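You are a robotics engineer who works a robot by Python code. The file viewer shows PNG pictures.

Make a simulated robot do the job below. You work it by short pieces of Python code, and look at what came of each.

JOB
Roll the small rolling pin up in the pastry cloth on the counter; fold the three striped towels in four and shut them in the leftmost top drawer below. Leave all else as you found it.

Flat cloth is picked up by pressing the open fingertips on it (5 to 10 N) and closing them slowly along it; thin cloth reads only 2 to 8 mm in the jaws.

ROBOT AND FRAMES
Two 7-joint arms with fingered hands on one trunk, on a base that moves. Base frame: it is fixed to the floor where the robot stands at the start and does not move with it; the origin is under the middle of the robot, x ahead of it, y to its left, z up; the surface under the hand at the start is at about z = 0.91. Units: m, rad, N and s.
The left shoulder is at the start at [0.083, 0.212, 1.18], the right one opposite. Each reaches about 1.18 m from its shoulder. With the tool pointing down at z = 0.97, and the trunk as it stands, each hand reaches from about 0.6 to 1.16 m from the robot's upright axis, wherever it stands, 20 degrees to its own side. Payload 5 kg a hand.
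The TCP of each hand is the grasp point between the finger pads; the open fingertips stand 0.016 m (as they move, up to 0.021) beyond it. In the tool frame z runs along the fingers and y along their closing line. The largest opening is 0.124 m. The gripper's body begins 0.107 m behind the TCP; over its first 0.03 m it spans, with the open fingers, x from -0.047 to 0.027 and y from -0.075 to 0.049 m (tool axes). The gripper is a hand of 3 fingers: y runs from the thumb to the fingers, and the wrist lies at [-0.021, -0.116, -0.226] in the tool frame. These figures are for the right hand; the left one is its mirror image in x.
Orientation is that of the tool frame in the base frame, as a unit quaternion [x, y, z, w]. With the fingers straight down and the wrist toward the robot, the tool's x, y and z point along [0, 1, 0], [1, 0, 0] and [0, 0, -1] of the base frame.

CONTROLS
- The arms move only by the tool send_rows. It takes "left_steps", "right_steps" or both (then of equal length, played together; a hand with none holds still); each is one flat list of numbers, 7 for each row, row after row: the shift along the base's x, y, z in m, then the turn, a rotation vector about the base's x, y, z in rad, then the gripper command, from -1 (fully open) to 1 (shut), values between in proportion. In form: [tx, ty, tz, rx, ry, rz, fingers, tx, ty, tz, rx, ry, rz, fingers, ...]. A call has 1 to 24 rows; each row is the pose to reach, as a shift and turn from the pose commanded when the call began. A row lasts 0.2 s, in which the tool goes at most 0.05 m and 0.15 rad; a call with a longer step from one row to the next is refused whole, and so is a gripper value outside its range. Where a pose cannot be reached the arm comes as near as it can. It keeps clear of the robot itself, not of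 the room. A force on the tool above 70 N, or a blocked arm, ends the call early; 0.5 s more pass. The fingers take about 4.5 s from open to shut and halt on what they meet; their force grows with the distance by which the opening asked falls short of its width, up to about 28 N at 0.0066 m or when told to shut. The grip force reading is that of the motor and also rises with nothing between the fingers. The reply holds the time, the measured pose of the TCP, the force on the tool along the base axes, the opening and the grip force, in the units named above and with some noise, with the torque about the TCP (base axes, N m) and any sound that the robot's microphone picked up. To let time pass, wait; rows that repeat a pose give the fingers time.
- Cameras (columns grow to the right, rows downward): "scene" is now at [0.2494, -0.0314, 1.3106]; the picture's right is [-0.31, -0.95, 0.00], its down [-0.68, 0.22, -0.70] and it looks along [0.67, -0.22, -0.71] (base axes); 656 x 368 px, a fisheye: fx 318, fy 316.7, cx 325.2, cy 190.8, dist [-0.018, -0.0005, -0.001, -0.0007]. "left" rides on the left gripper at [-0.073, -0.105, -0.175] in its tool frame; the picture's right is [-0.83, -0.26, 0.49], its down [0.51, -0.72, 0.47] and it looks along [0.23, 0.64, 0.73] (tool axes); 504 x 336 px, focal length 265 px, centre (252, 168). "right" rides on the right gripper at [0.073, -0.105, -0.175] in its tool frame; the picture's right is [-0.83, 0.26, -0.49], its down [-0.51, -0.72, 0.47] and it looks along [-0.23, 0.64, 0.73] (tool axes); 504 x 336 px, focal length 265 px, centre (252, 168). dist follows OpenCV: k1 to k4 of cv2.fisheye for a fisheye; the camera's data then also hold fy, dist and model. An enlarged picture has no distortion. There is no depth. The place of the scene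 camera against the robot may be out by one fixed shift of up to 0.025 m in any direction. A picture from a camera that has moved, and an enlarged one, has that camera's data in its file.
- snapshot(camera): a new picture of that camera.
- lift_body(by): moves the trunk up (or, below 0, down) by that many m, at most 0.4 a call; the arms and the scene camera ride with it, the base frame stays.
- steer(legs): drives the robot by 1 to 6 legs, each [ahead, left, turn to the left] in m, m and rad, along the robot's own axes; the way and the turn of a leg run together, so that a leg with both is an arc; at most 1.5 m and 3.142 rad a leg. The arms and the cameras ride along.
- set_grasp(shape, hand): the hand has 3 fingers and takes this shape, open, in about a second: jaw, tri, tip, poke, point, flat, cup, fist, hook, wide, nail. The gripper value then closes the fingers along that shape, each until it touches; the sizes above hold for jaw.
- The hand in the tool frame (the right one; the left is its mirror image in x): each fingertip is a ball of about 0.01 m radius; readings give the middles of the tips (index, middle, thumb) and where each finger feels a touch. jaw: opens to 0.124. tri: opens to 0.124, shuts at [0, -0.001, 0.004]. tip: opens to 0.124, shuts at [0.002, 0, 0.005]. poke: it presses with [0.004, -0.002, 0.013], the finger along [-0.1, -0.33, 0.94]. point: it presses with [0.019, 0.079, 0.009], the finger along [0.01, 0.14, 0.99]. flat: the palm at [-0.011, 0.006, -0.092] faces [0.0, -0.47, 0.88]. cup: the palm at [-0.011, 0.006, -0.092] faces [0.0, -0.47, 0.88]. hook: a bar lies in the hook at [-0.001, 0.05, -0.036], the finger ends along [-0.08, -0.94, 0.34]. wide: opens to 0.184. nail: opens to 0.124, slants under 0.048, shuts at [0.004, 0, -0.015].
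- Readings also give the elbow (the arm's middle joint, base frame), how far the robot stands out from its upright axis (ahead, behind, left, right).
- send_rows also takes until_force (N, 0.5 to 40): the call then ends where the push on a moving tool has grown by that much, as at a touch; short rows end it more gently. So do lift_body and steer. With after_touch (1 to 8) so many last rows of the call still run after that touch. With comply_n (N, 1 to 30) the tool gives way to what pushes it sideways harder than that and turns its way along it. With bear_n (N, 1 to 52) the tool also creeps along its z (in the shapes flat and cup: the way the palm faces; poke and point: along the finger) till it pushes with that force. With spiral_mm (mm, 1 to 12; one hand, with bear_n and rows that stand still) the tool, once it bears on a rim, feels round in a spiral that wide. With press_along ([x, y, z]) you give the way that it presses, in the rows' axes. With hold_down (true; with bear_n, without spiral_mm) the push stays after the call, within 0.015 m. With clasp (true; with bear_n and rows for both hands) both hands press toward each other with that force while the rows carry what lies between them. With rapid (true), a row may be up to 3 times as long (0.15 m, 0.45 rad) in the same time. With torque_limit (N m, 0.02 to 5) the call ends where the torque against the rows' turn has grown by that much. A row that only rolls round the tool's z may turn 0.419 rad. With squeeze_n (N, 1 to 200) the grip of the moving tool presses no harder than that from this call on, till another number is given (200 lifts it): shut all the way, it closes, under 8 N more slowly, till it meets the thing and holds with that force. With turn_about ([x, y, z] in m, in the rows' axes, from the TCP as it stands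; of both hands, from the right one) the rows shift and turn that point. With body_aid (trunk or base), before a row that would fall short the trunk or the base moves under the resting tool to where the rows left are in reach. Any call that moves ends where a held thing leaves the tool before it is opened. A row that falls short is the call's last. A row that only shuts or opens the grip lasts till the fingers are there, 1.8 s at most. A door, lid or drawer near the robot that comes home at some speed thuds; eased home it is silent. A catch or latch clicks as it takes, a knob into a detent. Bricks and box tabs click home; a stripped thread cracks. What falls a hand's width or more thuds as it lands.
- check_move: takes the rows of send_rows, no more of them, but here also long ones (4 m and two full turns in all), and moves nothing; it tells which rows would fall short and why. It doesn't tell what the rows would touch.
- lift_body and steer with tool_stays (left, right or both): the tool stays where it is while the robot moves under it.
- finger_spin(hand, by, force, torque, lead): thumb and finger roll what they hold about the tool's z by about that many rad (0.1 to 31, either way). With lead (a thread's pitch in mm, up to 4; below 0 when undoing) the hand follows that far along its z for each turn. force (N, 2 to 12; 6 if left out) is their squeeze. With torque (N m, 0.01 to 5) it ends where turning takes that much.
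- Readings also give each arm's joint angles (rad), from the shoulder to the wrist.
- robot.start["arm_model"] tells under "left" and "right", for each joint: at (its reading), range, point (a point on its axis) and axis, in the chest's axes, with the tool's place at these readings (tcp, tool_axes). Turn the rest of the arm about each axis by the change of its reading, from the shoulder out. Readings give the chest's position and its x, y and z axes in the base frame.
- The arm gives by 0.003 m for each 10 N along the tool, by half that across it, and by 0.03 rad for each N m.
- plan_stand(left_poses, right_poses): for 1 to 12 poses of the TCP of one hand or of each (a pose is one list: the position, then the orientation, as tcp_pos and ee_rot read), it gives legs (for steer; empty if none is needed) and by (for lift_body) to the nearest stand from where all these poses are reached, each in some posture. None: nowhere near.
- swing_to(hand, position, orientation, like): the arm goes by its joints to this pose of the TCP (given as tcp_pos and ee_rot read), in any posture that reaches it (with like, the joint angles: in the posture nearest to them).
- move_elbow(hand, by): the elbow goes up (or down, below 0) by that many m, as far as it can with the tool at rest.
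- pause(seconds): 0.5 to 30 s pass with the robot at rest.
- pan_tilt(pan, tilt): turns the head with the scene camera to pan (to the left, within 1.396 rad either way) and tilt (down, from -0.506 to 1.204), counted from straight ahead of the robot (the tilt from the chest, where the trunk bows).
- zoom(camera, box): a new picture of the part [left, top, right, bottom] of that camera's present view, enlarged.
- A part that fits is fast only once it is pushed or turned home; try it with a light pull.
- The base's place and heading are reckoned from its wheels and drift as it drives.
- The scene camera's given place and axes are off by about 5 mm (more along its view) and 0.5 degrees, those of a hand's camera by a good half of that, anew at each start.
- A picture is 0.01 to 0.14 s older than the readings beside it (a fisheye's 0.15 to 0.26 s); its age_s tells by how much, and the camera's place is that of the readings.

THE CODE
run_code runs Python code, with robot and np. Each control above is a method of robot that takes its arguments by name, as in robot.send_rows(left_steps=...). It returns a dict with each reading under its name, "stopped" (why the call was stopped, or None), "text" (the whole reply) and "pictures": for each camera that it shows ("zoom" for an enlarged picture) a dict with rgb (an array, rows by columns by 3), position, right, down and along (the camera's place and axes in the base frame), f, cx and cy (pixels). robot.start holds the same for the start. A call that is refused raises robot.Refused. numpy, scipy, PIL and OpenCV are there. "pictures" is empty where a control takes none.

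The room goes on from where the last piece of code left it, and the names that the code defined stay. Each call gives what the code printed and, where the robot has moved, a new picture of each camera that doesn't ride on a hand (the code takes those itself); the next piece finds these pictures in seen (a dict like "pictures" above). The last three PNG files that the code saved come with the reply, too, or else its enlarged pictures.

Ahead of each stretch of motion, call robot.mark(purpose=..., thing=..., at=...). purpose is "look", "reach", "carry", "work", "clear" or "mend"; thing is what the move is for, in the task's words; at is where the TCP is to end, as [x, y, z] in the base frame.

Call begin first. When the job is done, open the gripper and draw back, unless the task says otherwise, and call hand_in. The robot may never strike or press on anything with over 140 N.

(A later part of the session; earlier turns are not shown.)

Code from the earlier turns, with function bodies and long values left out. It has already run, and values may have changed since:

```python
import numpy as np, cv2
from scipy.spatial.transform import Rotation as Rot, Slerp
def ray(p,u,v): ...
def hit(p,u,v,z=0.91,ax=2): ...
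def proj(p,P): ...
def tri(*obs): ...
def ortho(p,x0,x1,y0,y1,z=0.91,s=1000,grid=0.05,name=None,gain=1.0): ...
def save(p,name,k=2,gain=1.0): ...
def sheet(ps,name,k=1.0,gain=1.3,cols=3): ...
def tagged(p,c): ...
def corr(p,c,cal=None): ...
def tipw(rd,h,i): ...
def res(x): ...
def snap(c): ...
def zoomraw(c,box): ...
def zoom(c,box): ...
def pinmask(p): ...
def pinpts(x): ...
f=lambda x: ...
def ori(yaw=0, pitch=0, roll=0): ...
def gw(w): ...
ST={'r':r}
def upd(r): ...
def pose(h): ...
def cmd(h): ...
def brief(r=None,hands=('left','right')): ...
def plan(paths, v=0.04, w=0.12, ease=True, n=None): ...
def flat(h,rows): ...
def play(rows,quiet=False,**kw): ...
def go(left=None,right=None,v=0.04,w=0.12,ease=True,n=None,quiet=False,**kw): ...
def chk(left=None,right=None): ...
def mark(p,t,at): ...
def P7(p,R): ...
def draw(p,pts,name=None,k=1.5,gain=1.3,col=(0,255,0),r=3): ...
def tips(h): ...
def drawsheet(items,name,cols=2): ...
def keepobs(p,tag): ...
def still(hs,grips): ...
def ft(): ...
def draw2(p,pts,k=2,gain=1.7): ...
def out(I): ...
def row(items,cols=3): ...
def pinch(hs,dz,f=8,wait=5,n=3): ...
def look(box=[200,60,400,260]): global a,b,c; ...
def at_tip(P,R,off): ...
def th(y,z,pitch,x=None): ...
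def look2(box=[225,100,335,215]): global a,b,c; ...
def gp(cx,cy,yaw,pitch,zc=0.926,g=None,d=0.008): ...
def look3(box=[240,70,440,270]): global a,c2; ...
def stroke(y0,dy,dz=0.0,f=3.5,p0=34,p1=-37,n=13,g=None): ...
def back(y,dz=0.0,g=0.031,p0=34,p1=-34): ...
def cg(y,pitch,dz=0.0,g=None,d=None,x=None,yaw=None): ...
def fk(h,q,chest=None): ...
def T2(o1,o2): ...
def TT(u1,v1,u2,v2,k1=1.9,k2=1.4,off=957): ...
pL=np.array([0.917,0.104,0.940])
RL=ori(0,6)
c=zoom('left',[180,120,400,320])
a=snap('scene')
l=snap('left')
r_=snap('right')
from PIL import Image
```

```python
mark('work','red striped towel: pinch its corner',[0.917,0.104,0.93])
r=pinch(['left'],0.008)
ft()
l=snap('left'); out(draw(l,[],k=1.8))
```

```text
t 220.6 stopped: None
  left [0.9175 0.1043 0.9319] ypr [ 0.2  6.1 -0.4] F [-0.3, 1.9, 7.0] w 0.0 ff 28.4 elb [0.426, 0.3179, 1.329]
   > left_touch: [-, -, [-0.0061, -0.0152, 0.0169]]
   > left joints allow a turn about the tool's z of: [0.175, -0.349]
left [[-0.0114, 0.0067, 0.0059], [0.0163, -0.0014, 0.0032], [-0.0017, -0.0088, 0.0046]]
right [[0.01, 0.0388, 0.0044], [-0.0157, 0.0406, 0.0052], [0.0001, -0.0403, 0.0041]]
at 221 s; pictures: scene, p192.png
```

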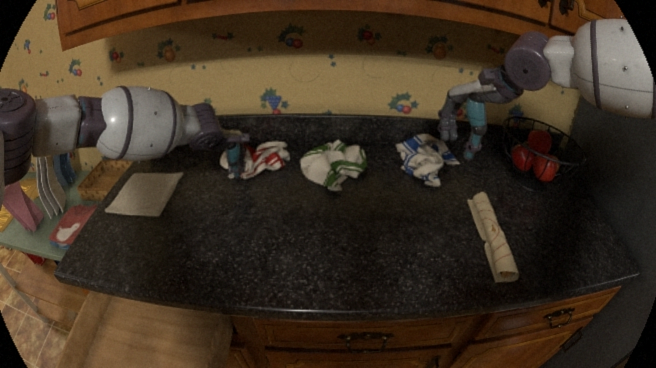

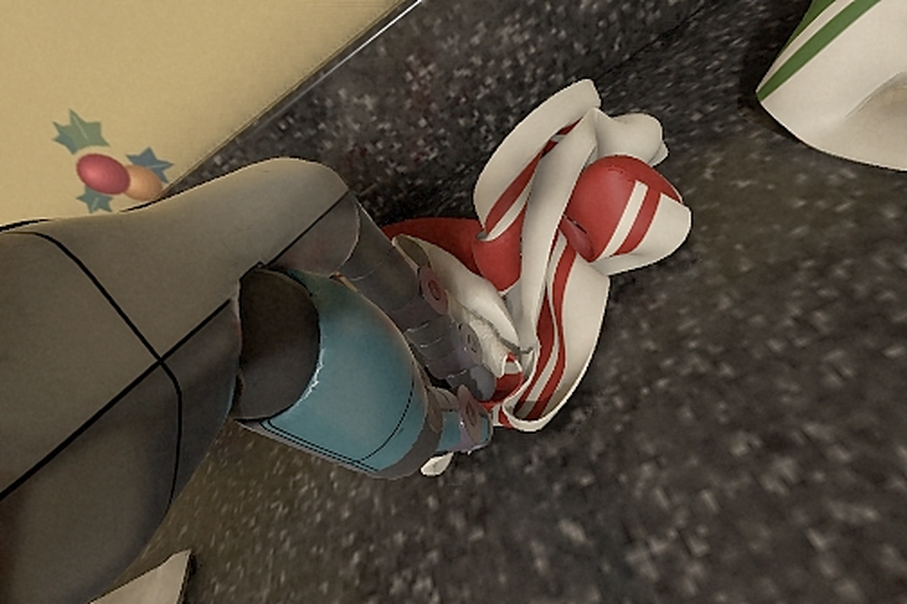

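```python
for P,R in [((0.72,0.06,1.25),ori(-10,30)),((0.70,0.05,1.33),ori(-20,45)),((0.68,0.05,1.38),ori(-20,60)),((0.66,0.08,1.30),ori(-10,30))]:
    print(P); chk(left=[((0.89,0.10,1.0),ori(0,10),None),((0.80,0.08,1.15),ori(-5,20),None),(P,R,None)])
print(ST['r']['text'])
```

```text
(0.72, 0.06, 1.25)
every row is in reach
left fingertips at the last pose, as now bent (base frame): [[0.727, 0.046, 1.244], [0.724, 0.075, 1.242], [0.715, 0.059, 1.236]]
(0.7, 0.05, 1.33)
every row is in reach
left fingertips at the last pose, as now bent (base frame): [[0.705, 0.035, 1.326], [0.707, 0.064, 1.323], [0.697, 0.049, 1.315]]
(0.68, 0.05, 1.38)
every row is in reach
left fingertips at the last pose, as now bent (base frame): [[0.685, 0.036, 1.378], [0.688, 0.064, 1.373], [0.68, 0.048, 1.365]]
(0.66, 0.08, 1.3)
every row is in reach
left fingertips at the last pose, as now bent (base frame): [[0.667, 0.066, 1.294], [0.664, 0.095, 1.292], [0.655, 0.079, 1.286]]
time: 220.6
left_tcp_pos: [0.9175, 0.1043, 0.9319]
left_ee_rot: [0.705, 0.707, 0.035, 0.04]
left_force: [-0.3, 1.9, 7.0]
left_mean force: [-0.45, 0.9, 7.71]
left_moment: [-0.08, 0.0, -0.05]
left_gripper_width: 0.0
left_finger_force: 28.4
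left_shape: jaw
left_fingertips: [[-0.0114, 0.0067, 0.0059], [0.0163, -0.0014, 0.0032], [-0.0017, -0.0088, 0.0046]]
left_touch: [-, -, [-0.0061, -0.0152, 0.0169]]
left_joint angles: [-1.0, 2.564, 0.944, 1.276, 1.138, -0.579, 1.115]
left_elbow: [0.426, 0.3179, 1.329]
right_tcp_pos: [0.7174, -0.4299, 1.1283]
right_ee_rot: [0.611, 0.792, 0.005, 0.0]
right_force: [-0.1, 0.1, 0.0]
right_mean force: [-0.14, 0.1, 0.01]
right_moment: [-0.02, -0.02, -0.03]
right_gripper_width: 0.0585
right_finger_force: 0.0
right_shape: jaw
right_fingertips: [[0.01, 0.0388, 0.0044], [-0.0157, 0.0406, 0.0052], [0.0001, -0.0403, 0.0041]]
right_joint angles: [-0.375, 2.238, 0.651, 1.824, 1.6, -0.651, 0.607]
right_elbow: [0.2499, -0.7041, 1.4829]
left joints allow a turn about the tool's z of: [0.175, -0.349]
trunk travel left (down, up): [-0.471, 0.092]
robot x, y, heading: [-0.0523, -0.1265, 0.002]
stands out: [1.02, 0.26, 0.54, 0.67]
chest position: [-0.0091, -0.1293, 1.2894]
chest axes: [[0.9189, -0.0018, -0.3946], [0.002, 1.0, 0.0], [0.3946, -0.0008, 0.9189]]
head pan, tilt: [0.0, 0.648]
at 221 s; pictures: scene
```

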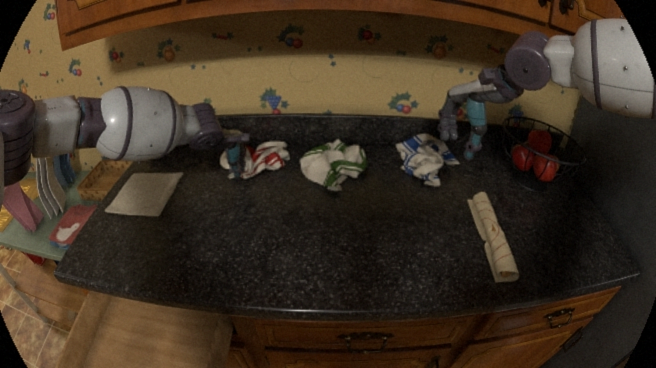

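```python
mark('work','red striped towel: lift it by a corner so it hangs open',[0.70,0.06,1.30])
r=go(left=[((0.912,0.104,0.97),ori(0,8),None),((0.885,0.10,1.04),ori(-2,13),None)],v=0.035)
l=snap('left'); out(draw(l,[],k=1.8))
if r['left_finger_force']>20 and not r['stopped']:
    r=go(left=[((0.80,0.08,1.17),ori(-6,25),None),((0.70,0.06,1.31),ori(-12,40),None)],v=0.04)
a=zoom('scene',[150,20,400,270]); b=snap('right'); c=snap('left')
out(draw(a,[])); row([draw(c,[],k=1.6,gain=1.5),draw(b,[],k=1.6,gain=1.4)],2)
```

```text
t 222.5 stopped: None
  left [0.8851 0.0992 1.0355] ypr [-1.9 13.   0.5] F [0.3, 0.3, -0.2] w 0.0 ff 28.2 elb [0.3829, 0.3689, 1.3772]
   > left joints allow a turn about the tool's z of: [0.349, -0.873]
t 225.1 stopped: None
  left [0.7004 0.0592 1.3055] ypr [-11.7  40.1   0.1] F [0.3, 0.3, 0.0] w 0.0 ff 27.8 elb [0.223, 0.4919, 1.4129]
   > left joints allow a turn about the tool's z of: [0.698, -1.92]
at 225 s; pictures: scene, p193.png, p194.png, p195.png
```

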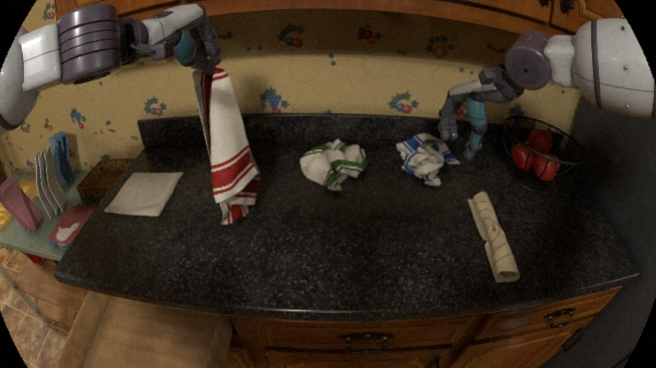

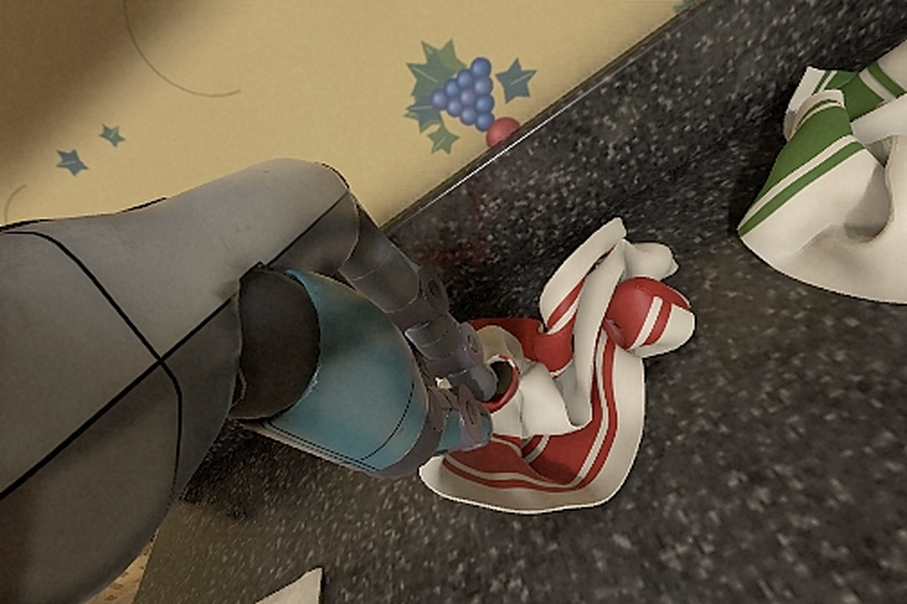

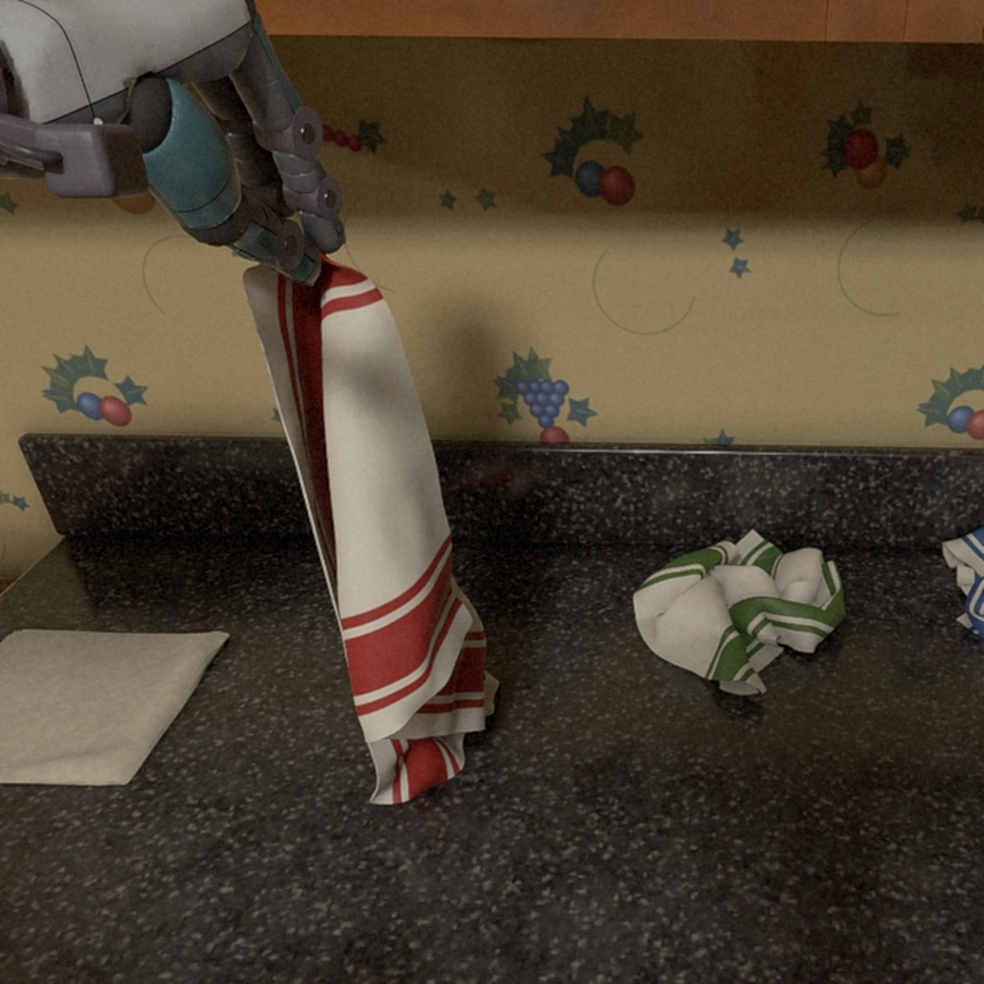

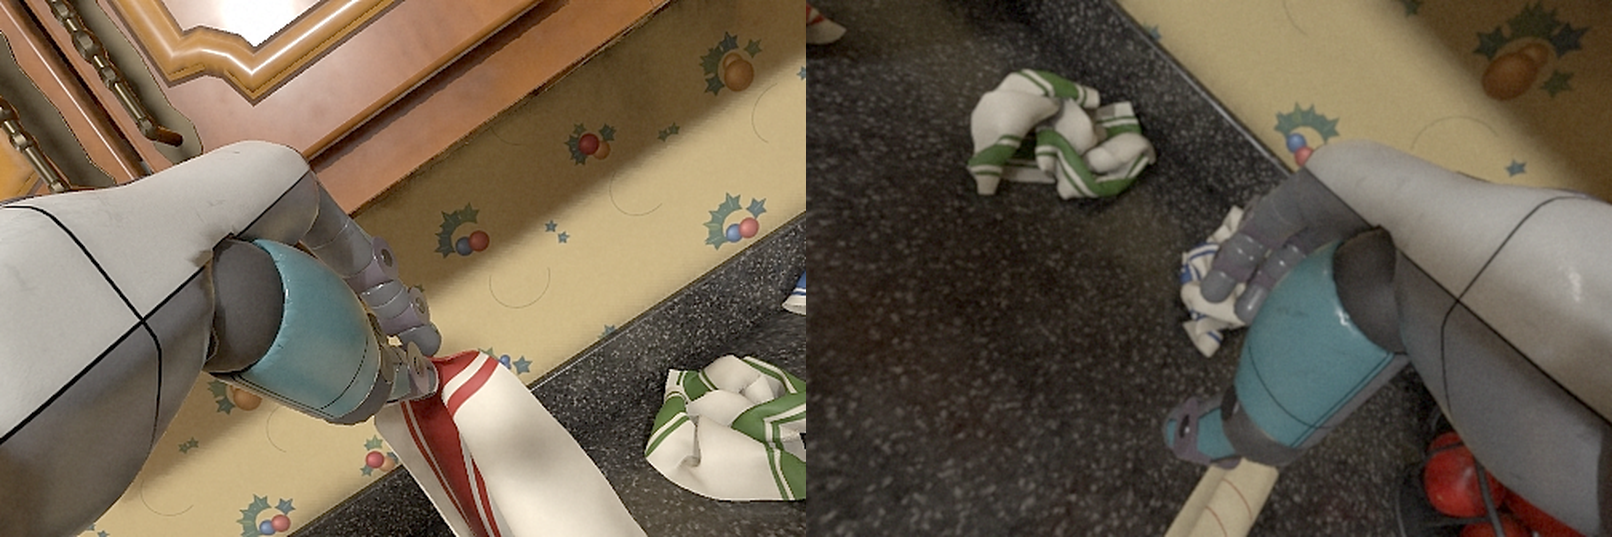

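```python
A1=a
for uv in [(325,262),(365,740),(372,802),(497,685),(485,730),(247,272)]:
    print(uv,[np.round(hit(A1,uv[0]/ (984/A1['rgb'].shape[1]),uv[1]/(984/A1['rgb'].shape[1]),x,ax=0),3) for x in (0.66,0.70,0.74)], np.round(hit(A1,uv[0]/ (984/A1['rgb'].shape[1]),uv[1]/(984/A1['rgb'].shape[1]),0.912),3))
print(A1['rgb'].shape)
z1=zoom('scene',[185,140,285,240]); z2=zoom('scene',[170,40,270,140])
out(draw(z1,[],gain=1.5)); out(draw(z2,[],gain=1.5))
```

```text
(325, 262) [array([0.66 , 0.034, 1.304]), array([0.7  , 0.048, 1.293]), array([0.74 , 0.062, 1.283])] [2.152 0.551 0.912]
(365, 740) [array([0.66 , 0.074, 1.017]), array([0.7  , 0.091, 0.983]), array([0.74 , 0.108, 0.949])] [0.784 0.126 0.912]
(372, 802) [array([0.66 , 0.08 , 0.963]), array([0.7  , 0.097, 0.925]), array([0.74 , 0.115, 0.886])] [0.713 0.103 0.912]
(497, 685) [array([ 0.66 , -0.015,  1.061]), array([ 0.7  , -0.005,  1.03 ]), array([0.74 , 0.005, 1.   ])] [0.855 0.033 0.912]
(485, 730) [array([ 0.66 , -0.003,  1.025]), array([0.7  , 0.008, 0.992]), array([0.74 , 0.019, 0.959])] [0.796 0.034 0.912]
(247, 272) [array([0.66 , 0.071, 1.299]), array([0.7  , 0.088, 1.288]), array([0.74 , 0.105, 1.277])] [2.083 0.671 0.912]
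(656, 656, 3)
at 229 s; pictures: p196.png, p197.png
```

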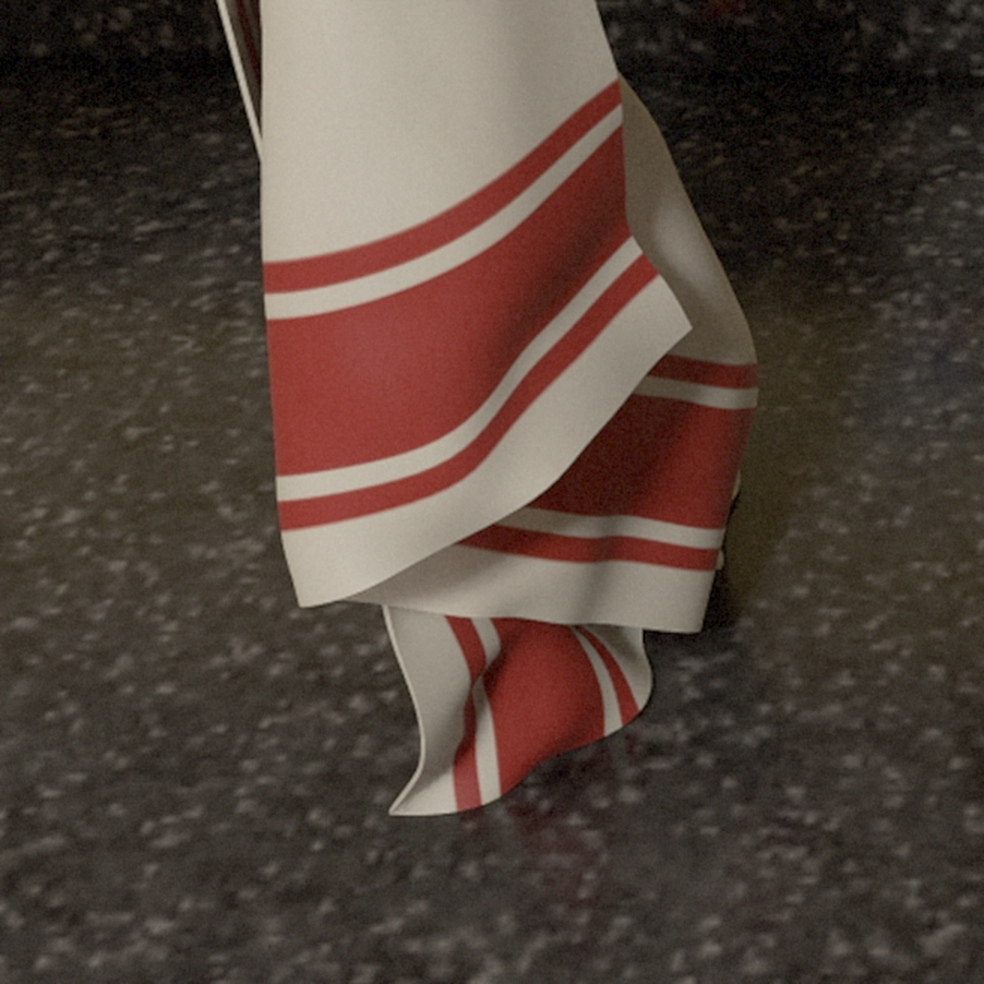

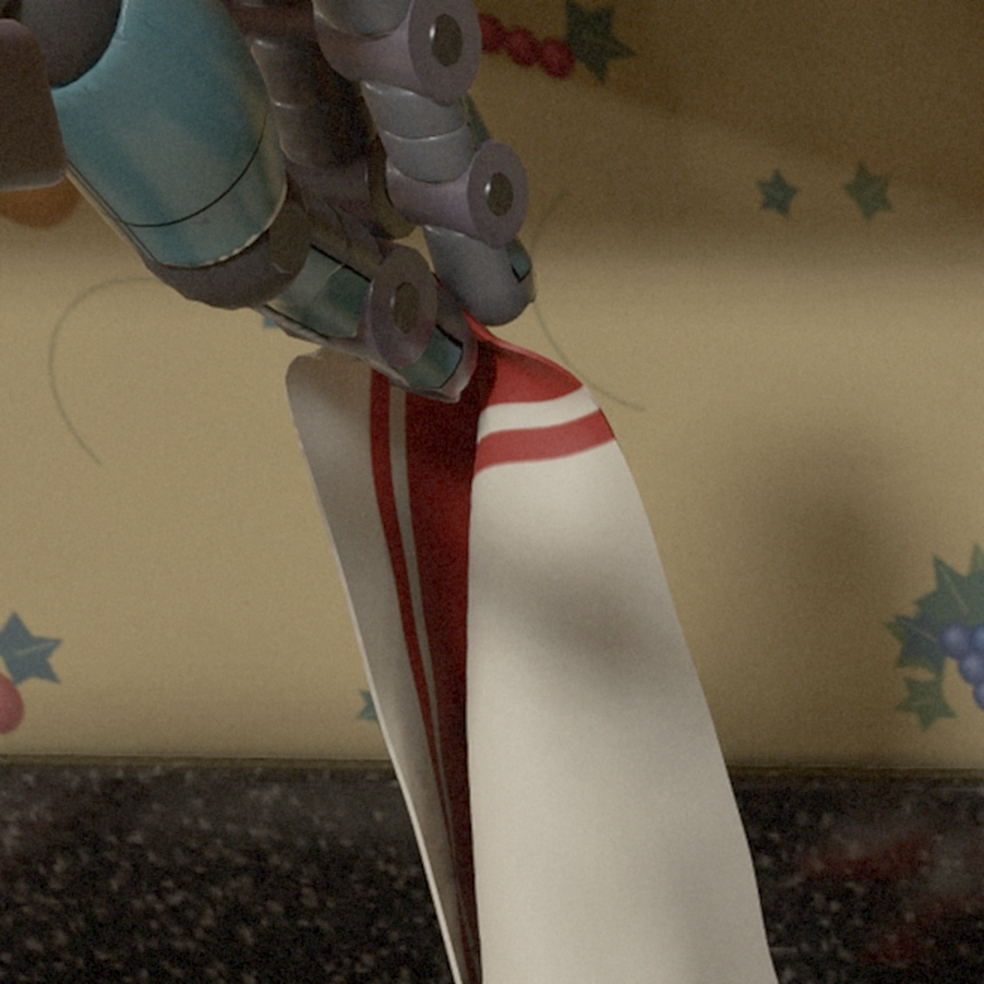

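```python
Z1=z1
for uv in [(690,328),(300,605),(390,812),(700,630)]:
    print(uv,[np.round(hit(Z1,uv[0]/1.5,uv[1]/1.5,x,ax=0),3) for x in (0.64,0.66,0.68,0.70,0.72)])
for R in [ori(0,0,60),ori(0,0,75),ori(0,15,70),ori(-15,0,75),ori(15,10,60)]:
    chk(right=[((0.69,-0.25,1.09),Slerp([0,1],Rot.concatenate([cmd('right')[1],R]))(0.7),None),((0.68,-0.10,1.07),R,None),((0.68,0.02,1.06),R,None)])
```

```text
(690, 328) [array([ 0.64 , -0.013,  1.113]), array([ 0.66 , -0.008,  1.099]), array([ 0.68 , -0.003,  1.085]), array([0.7  , 0.002, 1.072]), array([0.72 , 0.007, 1.058])]
(300, 605) [array([0.64 , 0.08 , 1.041]), array([0.66 , 0.089, 1.024]), array([0.68 , 0.098, 1.007]), array([0.7  , 0.107, 0.99 ]), array([0.72 , 0.116, 0.974])]
(390, 812) [array([0.64 , 0.073, 0.979]), array([0.66 , 0.081, 0.959]), array([0.68, 0.09, 0.94]), array([0.7  , 0.099, 0.921]), array([0.72 , 0.108, 0.901])]
(700, 630) [array([ 0.64 , -0.005,  1.033]), array([0.66 , 0.   , 1.016]), array([0.68 , 0.006, 0.999]), array([0.7  , 0.011, 0.982]), array([0.72 , 0.017, 0.965])]
every row is in reach
right fingertips at the last pose, as now bent (base frame): [[0.718, 0.029, 1.066], [0.72, 0.016, 1.044], [0.64, 0.023, 1.058]]
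every row is in reach
right fingertips at the last pose, as now bent (base frame): [[0.718, 0.027, 1.068], [0.72, 0.021, 1.044], [0.64, 0.024, 1.059]]
every row is in reach
right fingertips at the last pose, as now bent (base frame): [[0.715, 0.028, 1.077], [0.722, 0.019, 1.054], [0.641, 0.024, 1.048]]
right hand would fall short: row 2, 3 (row 2: joint 1, 7 at its end (1 is at the shoulder); short by 0.038 m and 0.105 rad; another posture of the arm reaches the last pose; with body_aid the robot looks for a place from which the rows are in reach)
right fingertips at the last pose, as now bent (base frame): [[0.719, 0.017, 1.068], [0.718, 0.01, 1.044], [0.642, 0.034, 1.059]]
every row is in reach
right fingertips at the last pose, as now bent (base frame): [[0.713, 0.038, 1.072], [0.721, 0.027, 1.051], [0.641, 0.013, 1.051]]
at 230 s; pictures: scene
```

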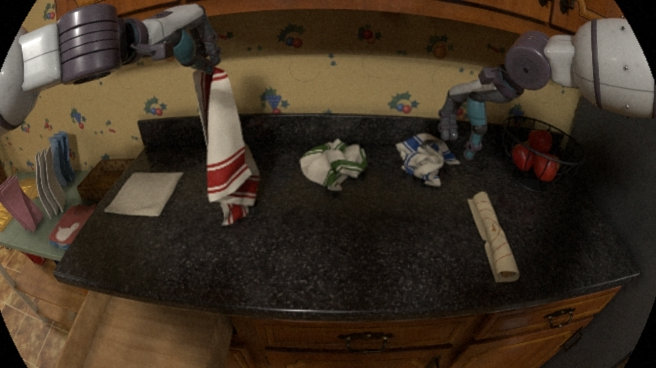

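```python
mark('reach','red striped towel: its second corner',[0.67,0.01,1.09])
Rg=ori(0,0,70)
r=go(right=[((0.68,-0.27,1.11),Slerp([0,1],Rot.concatenate([cmd('right')[1],Rg]))(0.65),gw(0.05)),((0.66,-0.11,1.10),Rg,gw(0.045))])
b=snap('right'); a=zoom('scene',[185,120,315,250]); c=snap('left')
out(draw(a,[],gain=1.5)); out(draw(b,[],k=2,gain=1.5))
```

```text
t 233.6 stopped: None
  right [ 0.6594 -0.1099  1.1007] ypr [-0.1 -0.2 69.8] F [-0.1, 0.5, 0.2] w 0.0452 ff 0.0 elb [0.361, -0.6369, 1.419]
   > right joints allow a turn about the tool's z of: [0.524, -6.109]
at 234 s; pictures: scene, p198.png, p199.png
```

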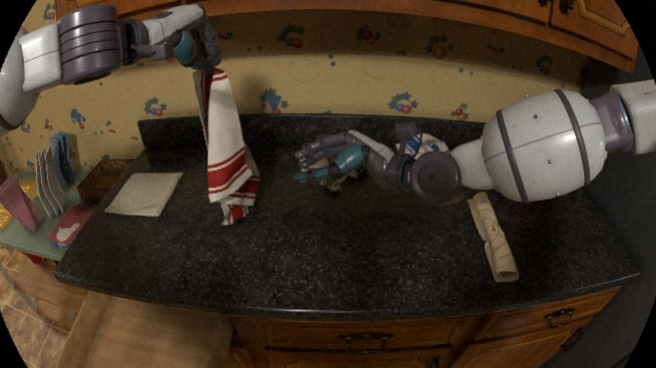

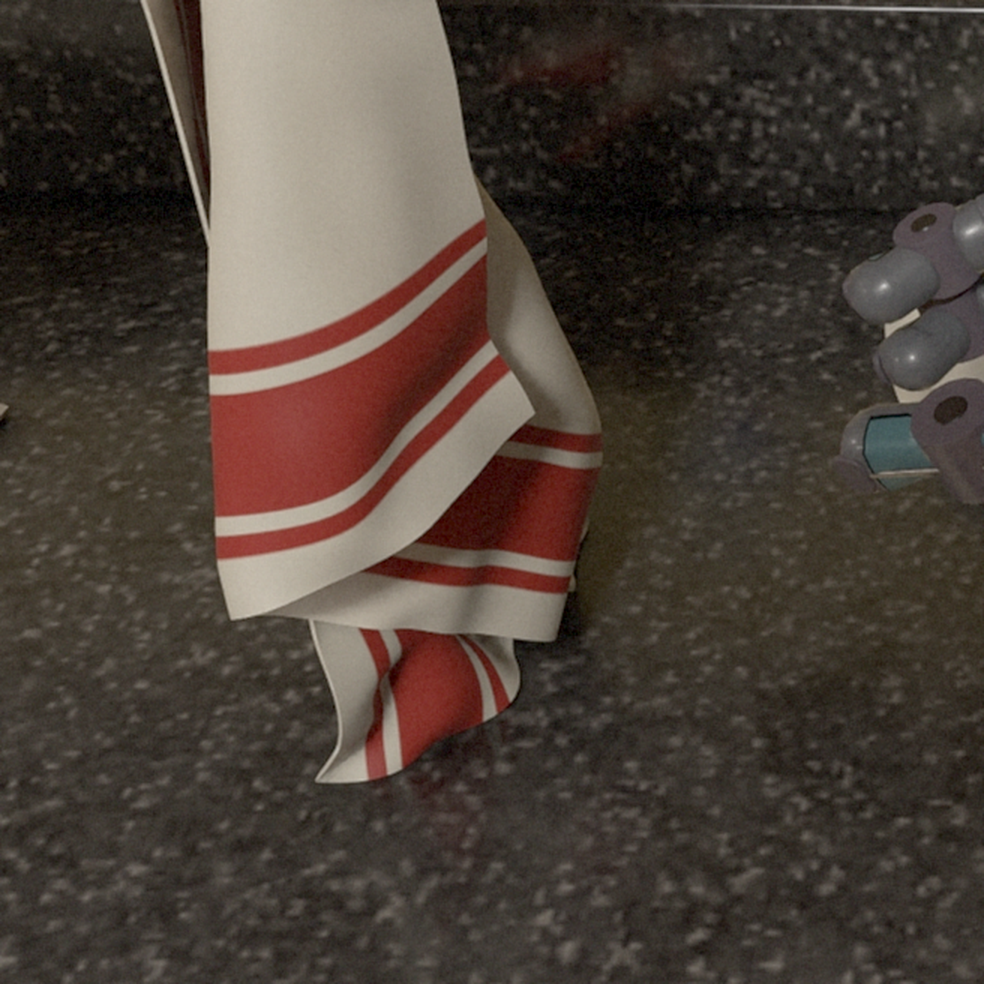

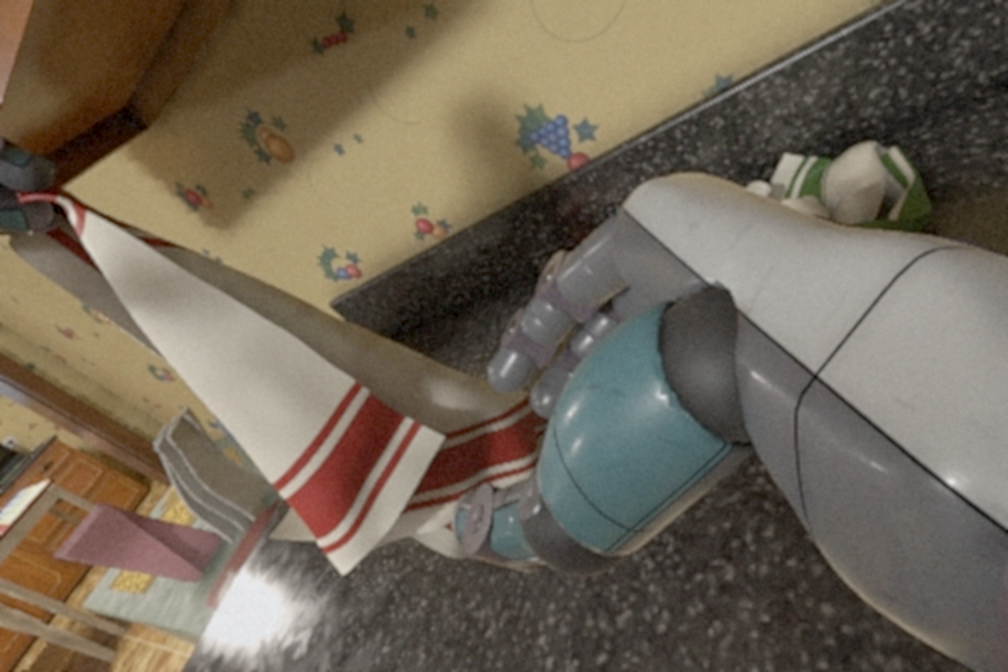

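```python
def TR(pa,ka,ua,va,pb,kb,ub,vb):
    X,res=tri((pa,(ua+.5)/ka-.5,(va+.5)/ka-.5),(pb,(ub+.5)/kb-.5,(vb+.5)/kb-.5)); return np.round(X,4),np.round(res,4)
for nm,ua,va,ub,vb in [('B',535,412,445,436),('edge thin lo',510,370,420,424),('edge wide lo',490,338,405,416),('edge thin hi',483,218,357,382),('fold lo',230,619,343,575),('fold thin hi',208,351,274,486),('back thin hi',600,435,528,400)]:
    print(nm,*TR(a,1.5,ua,va,b,2,ub,vb))
```

```text
B [0.718  0.0102 1.0522] [0.004 0.004]
edge thin lo [0.7162 0.0153 1.0695] [0.0032 0.0032]
edge wide lo [0.7168 0.0198 1.0798] [0.0036 0.0036]
edge thin hi [0.7116 0.0148 1.1222] [0.0042 0.0042]
fold lo [0.6347 0.0804 1.039 ] [0.0054 0.0054]
fold thin hi [0.6584 0.0779 1.1106] [0.0057 0.0057]
back thin hi [0.7906 0.0082 0.9921] [0.0044 0.0044]
at 234 s; pictures: none, as the robot has not moved
```

```python
def TRb(pa,ka,ua,va,pb,kb,ub,vb):
    # point on the hand camera's ray nearest to the scene ray
    X,res=TR(pa,ka,ua,va,pb,kb,ub,vb); d=ray(pb,(ub+.5)/kb-.5,(vb+.5)/kb-.5); o=np.array(pb['position']); return o+d*((X-o)@d)
Bc=TRb(a,1.5,535,412,b,2,445,436); print(Bc)
Rg=ori(30,0,72); zt=Rg.apply([0,0,1])
tg=Bc+0.017*np.array([-0.74,0.65,-0.1])+0.02*np.array([0,0.1,1]); print(tg)
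wp=[(tg-0.055*zt,Rg,gw(0.036)),(tg,Rg,gw(0.036))]
rr=chk(right=wp)
if 'every row' in rr['text']:
    mark('reach','red striped towel: its second corner',tg.tolist())
    r=go(right=wp,v=0.025)
    b=snap('right'); a=zoom('scene',[195,120,305,230])
    out(draw(a,[],gain=1.5)); out(draw(b,[],k=2,gain=1.5))
```

```text
[0.7161 0.0092 1.049 ]
[0.7035 0.0222 1.0673]
right hand would fall short: row 1, 2 (row 1: joint 1, 2 at its end (1 is at the shoulder); short by 0.007 m and 0.035 rad; another posture of the arm reaches the last pose; with body_aid the robot looks for a place from which the rows are in reach)
right fingertips at the last pose, as now bent (base frame): [[0.727, 0.045, 1.075], [0.731, 0.038, 1.051], [0.672, 0.009, 1.066]]
at 235 s; pictures: scene
```

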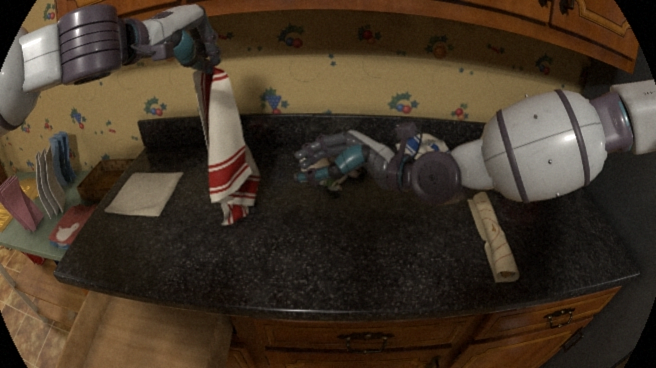

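```python
for Rg in [ori(24,0,72),ori(20,0,70),ori(15,0,70),ori(10,0,70)]:
    zt=Rg.apply([0,0,1]); dirn=np.array([-0.55,0.8,-0.2]); dirn/=np.linalg.norm(dirn)
    wp=[(tg-0.05*dirn,Rg,gw(0.038)),(tg,Rg,gw(0.038))]
    rr=chk(right=wp)
    if 'every row' in rr['text']: break
if 'every row' in rr['text']:
    mark('reach','red striped towel: its second corner',tg.tolist())
    r=go(right=wp,v=0.025)
    b=snap('right'); a=zoom('scene',[195,120,305,230])
    out(draw(a,[],gain=1.5)); out(draw(b,[],k=2,gain=1.5))
```

```text
right hand would fall short: row 2 (row 2: joint 1, 2 at its end (1 is at the shoulder); short by 0.051 m and 0.0 rad; another posture of the arm reaches the last pose; with body_aid the robot looks for a place from which the rows are in reach)
right fingertips at the last pose, as now bent (base frame): [[0.729, 0.042, 1.075], [0.732, 0.035, 1.051], [0.67, 0.012, 1.066]]
right hand would fall short: row 2 (row 2: joint 1, 2 at its end (1 is at the shoulder); short by 0.019 m and 0.0 rad; another posture of the arm reaches the last pose; with body_aid the robot looks for a place from which the rows are in reach)
right fingertips at the last pose, as now bent (base frame): [[0.73, 0.041, 1.074], [0.733, 0.032, 1.051], [0.67, 0.014, 1.066]]
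every row is in reach
right fingertips at the last pose, as now bent (base frame): [[0.732, 0.038, 1.074], [0.734, 0.03, 1.051], [0.669, 0.017, 1.066]]
t 237.4 stopped: None
  right [0.7021 0.0221 1.0672] ypr [14.9  0.  69.9] F [-0.1, 0.4, 0.5] w 0.0393 ff 0.1 elb [0.428, -0.5769, 1.267]
   > right joints allow a turn about the tool's z of: [0.0, 0.0]
at 238 s; pictures: scene, p200.png, p201.png
```

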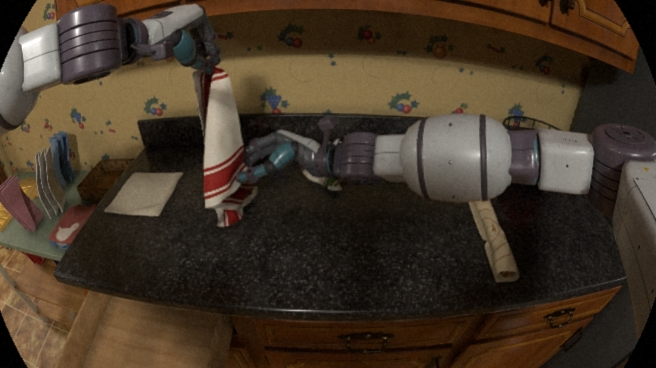

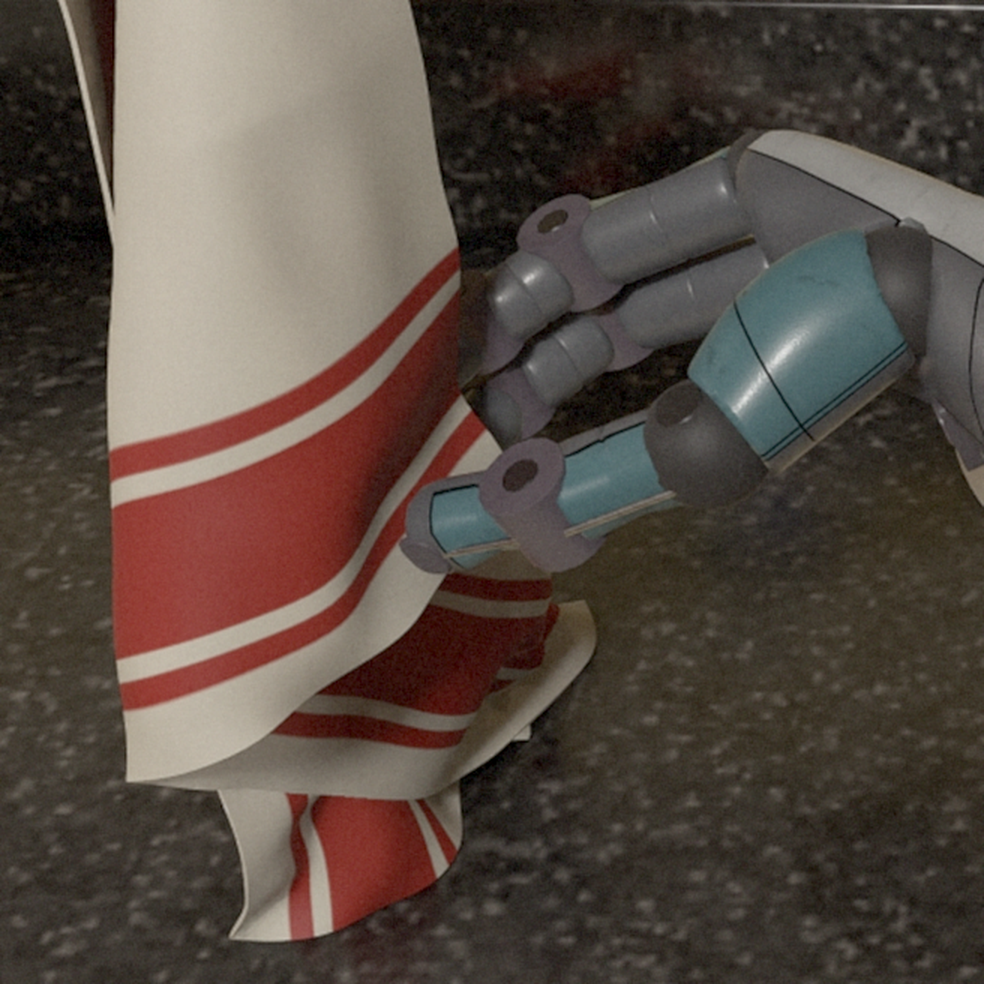

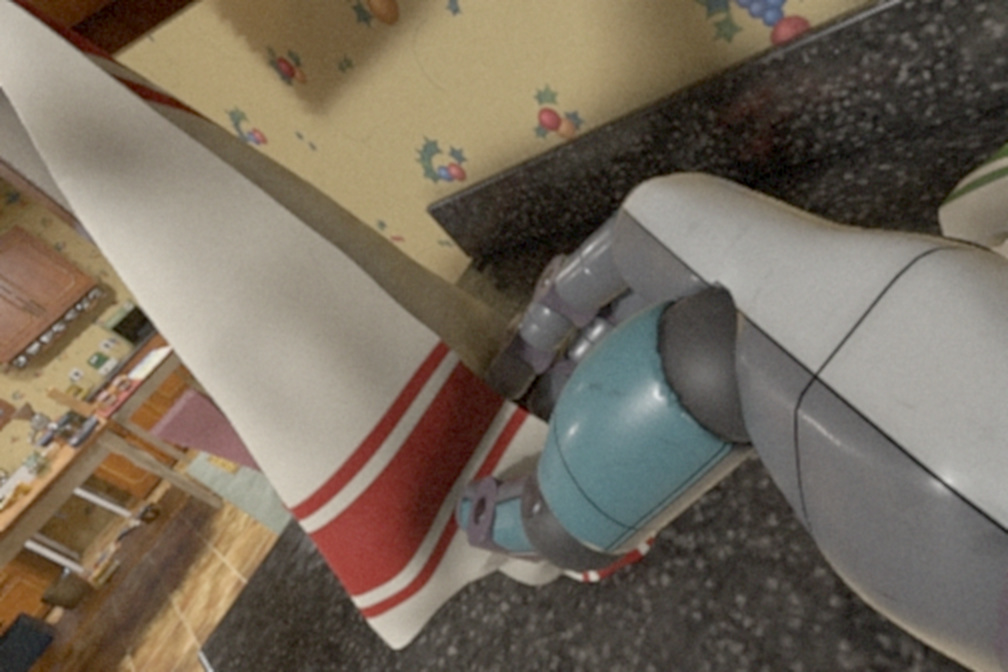

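```python
zb=zoom('right',[210,140,310,240]); za=zoom('scene',[230,145,275,190])
row([draw(zb,tips('right'),k=1.5,gain=2.0),draw(za,tips('right'),k=1.15,gain=2.2)],2)
```

```text
at 238 s; pictures: p202.png
```

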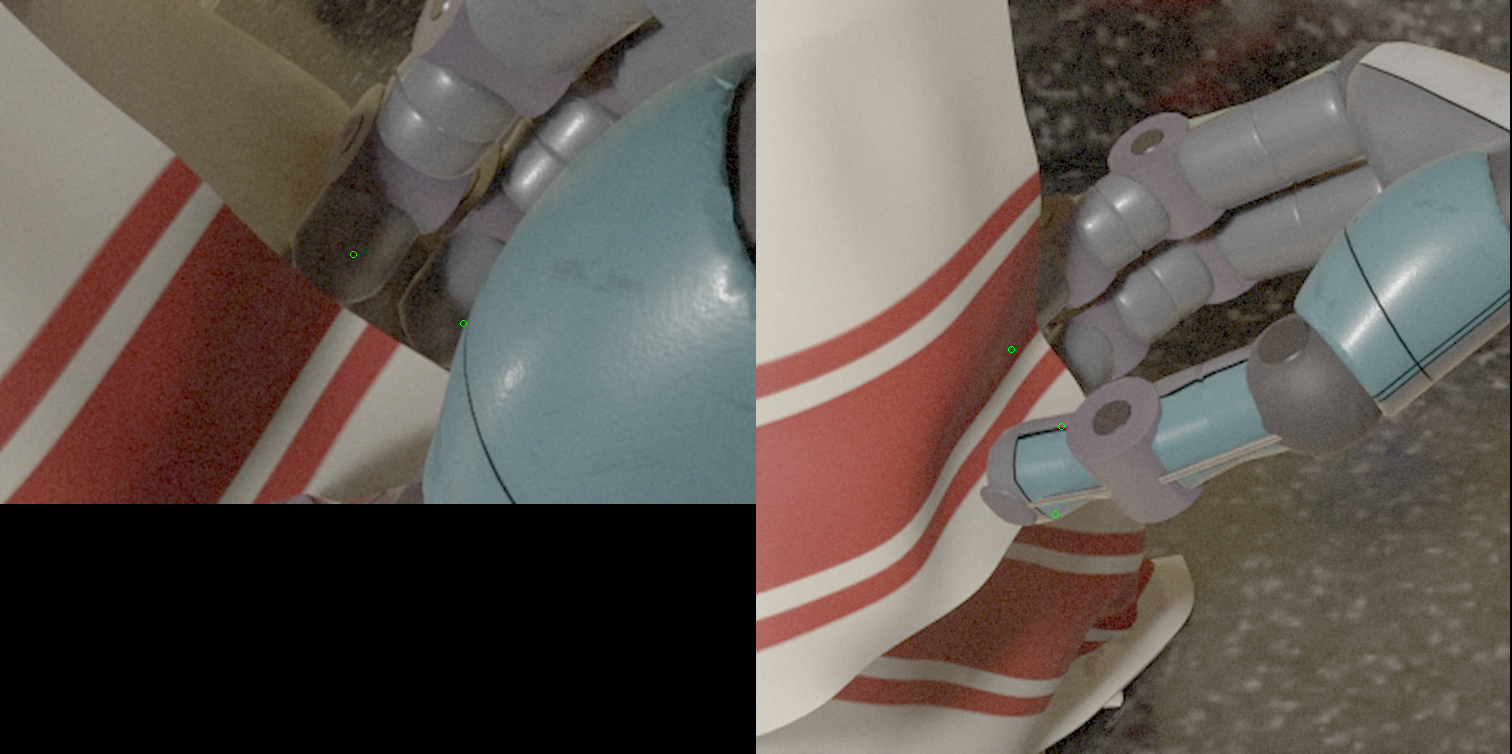

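```python
mark('work','red striped towel: grip the second corner',tg.tolist())
p,R=cmd('right')
r=play({'right':[(p,R,1.0)]*2})
b=snap('right'); a=zoom('scene',[195,120,305,230])
row([draw(a,[],k=1.0,gain=1.5),draw(b,[],k=1.9,gain=1.5)],2)
```

```text
t 240.8 stopped: None
  right [0.7021 0.0222 1.0673] ypr [14.9  0.  69.9] F [-0.1, 0.5, 0.5] w 0.0 ff 28.0 elb [0.428, -0.5769, 1.267]
   > right joints allow a turn about the tool's z of: [0.0, 0.0]
at 241 s; pictures: scene, p203.png
```

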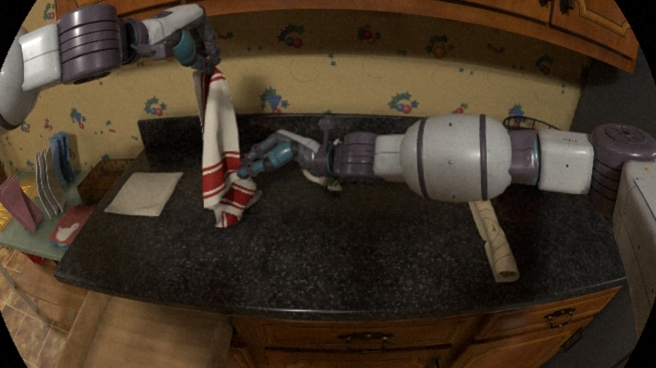

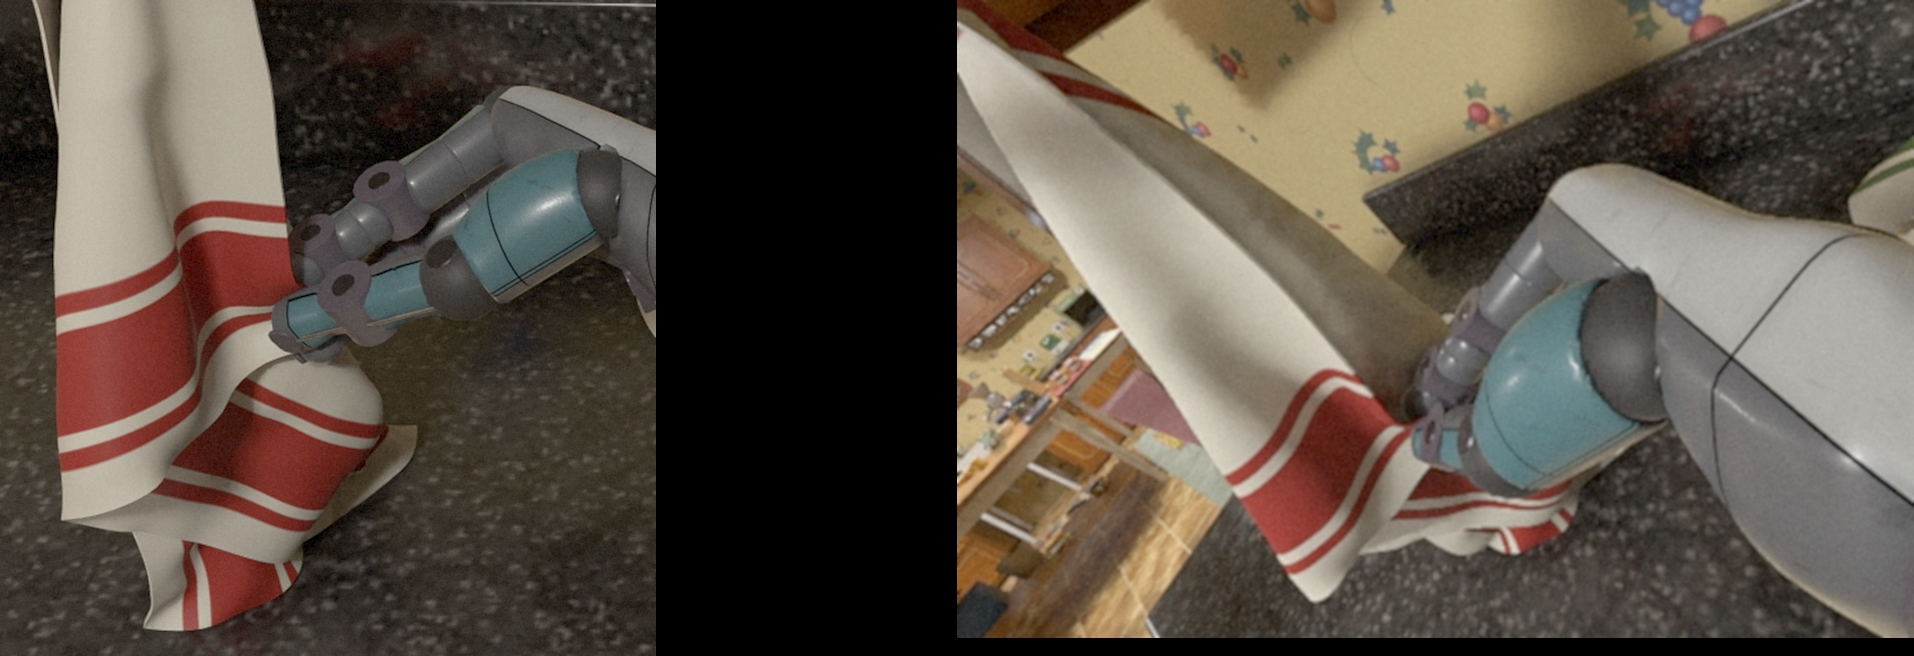

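```python
def sl(R0,R1,t): return Slerp([0,1],Rot.concatenate([R0,R1]))(t)
YC=-0.125
def spread(L1,RL,RR,rad=0.238,rm=0.23,K=4):
    L0,RL0=cmd('left'); R0,RR0=cmd('right'); d0=R0-L0; th0=np.arctan2(-d0[1],-d0[2]); l=[];rr=[]
    for k in range(1,K+1):
        t=k/K; Lp=L0+(np.array(L1)-L0)*t; th=th0+(np.pi/2-th0)*t; rd=rad if k==K else rm
        l.append((Lp,sl(RL0,RL,t),None)); rr.append((Lp+np.array([d0[0]*(1-t),-rd*np.sin(th),-rd*np.cos(th)]),sl(RR0,RR,t),None))
    return l,rr
l,rr=spread((0.66,YC+0.12,1.35),ori(-15,35),ori(15,35))
def both(x,z,p,y=YC,d=0.238,yw=15): return ((x,y+d/2,z),ori(-yw,p),None),((x,y-d/2,z),ori(yw,p),None)
seq=[both(0.66,1.29,35),both(0.76,1.17,30),both(0.84,1.08,25),both(0.74,1.06,25),both(0.62,0.95,25)]
chk(left=l+[s[0] for s in seq],right=rr+[s[1] for s in seq])
```

```text
every row is in reach
left fingertips at the last pose, as now bent (base frame): [[0.626, -0.02, 0.943], [0.626, 0.008, 0.942], [0.614, -0.007, 0.937]]
right fingertips at the last pose, as now bent (base frame): [[0.622, -0.234, 0.947], [0.625, -0.259, 0.947], [0.613, -0.248, 0.944]]
at 242 s; pictures: scene
```

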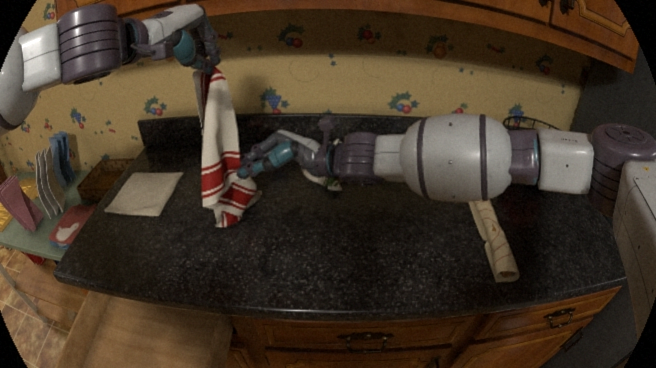

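```python
l,rr=spread((0.63,YC+0.119,1.35),ori(-15,38),ori(15,38))
q=chk(left=l,right=rr)
if 'every row' in q['text']:
    mark('work','red striped towel: spread it between both hands',[0.63,YC,1.35])
    r=go(left=l,right=rr,v=0.035,w=0.1)
    a=zoom('scene',[180,0,480,300]); b=snap('right'); c=snap('left')
    out(draw(a,[],gain=1.5)); row([draw(c,[],k=1.6,gain=1.5),draw(b,[],k=1.6,gain=1.4)],2)
```

```text
every row is in reach
left fingertips at the last pose, as now bent (base frame): [[0.636, -0.02, 1.345], [0.637, 0.008, 1.342], [0.626, -0.007, 1.336]]
right fingertips at the last pose, as now bent (base frame): [[0.632, -0.234, 1.348], [0.635, -0.259, 1.348], [0.625, -0.247, 1.342]]
t 246.0 stopped: None
  left [ 0.6294 -0.0059  1.3457] ypr [-15.   37.9   0.5] F [0.2, 0.1, -0.5] w 0.0 ff 28.4 elb [0.226, 0.474, 1.4561]
  right [ 0.6299 -0.2437  1.3504] ypr [14.9 37.9  0.1] F [-0.3, 0.4, 0.0] w 0.0 ff 28.1 elb [0.219, -0.7199, 1.4878]
   > left joints allow a turn about the tool's z of: [0.698, -1.745]
   > right joints allow a turn about the tool's z of: [1.745, -0.698]
at 246 s; pictures: scene, p204.png, p205.png
```

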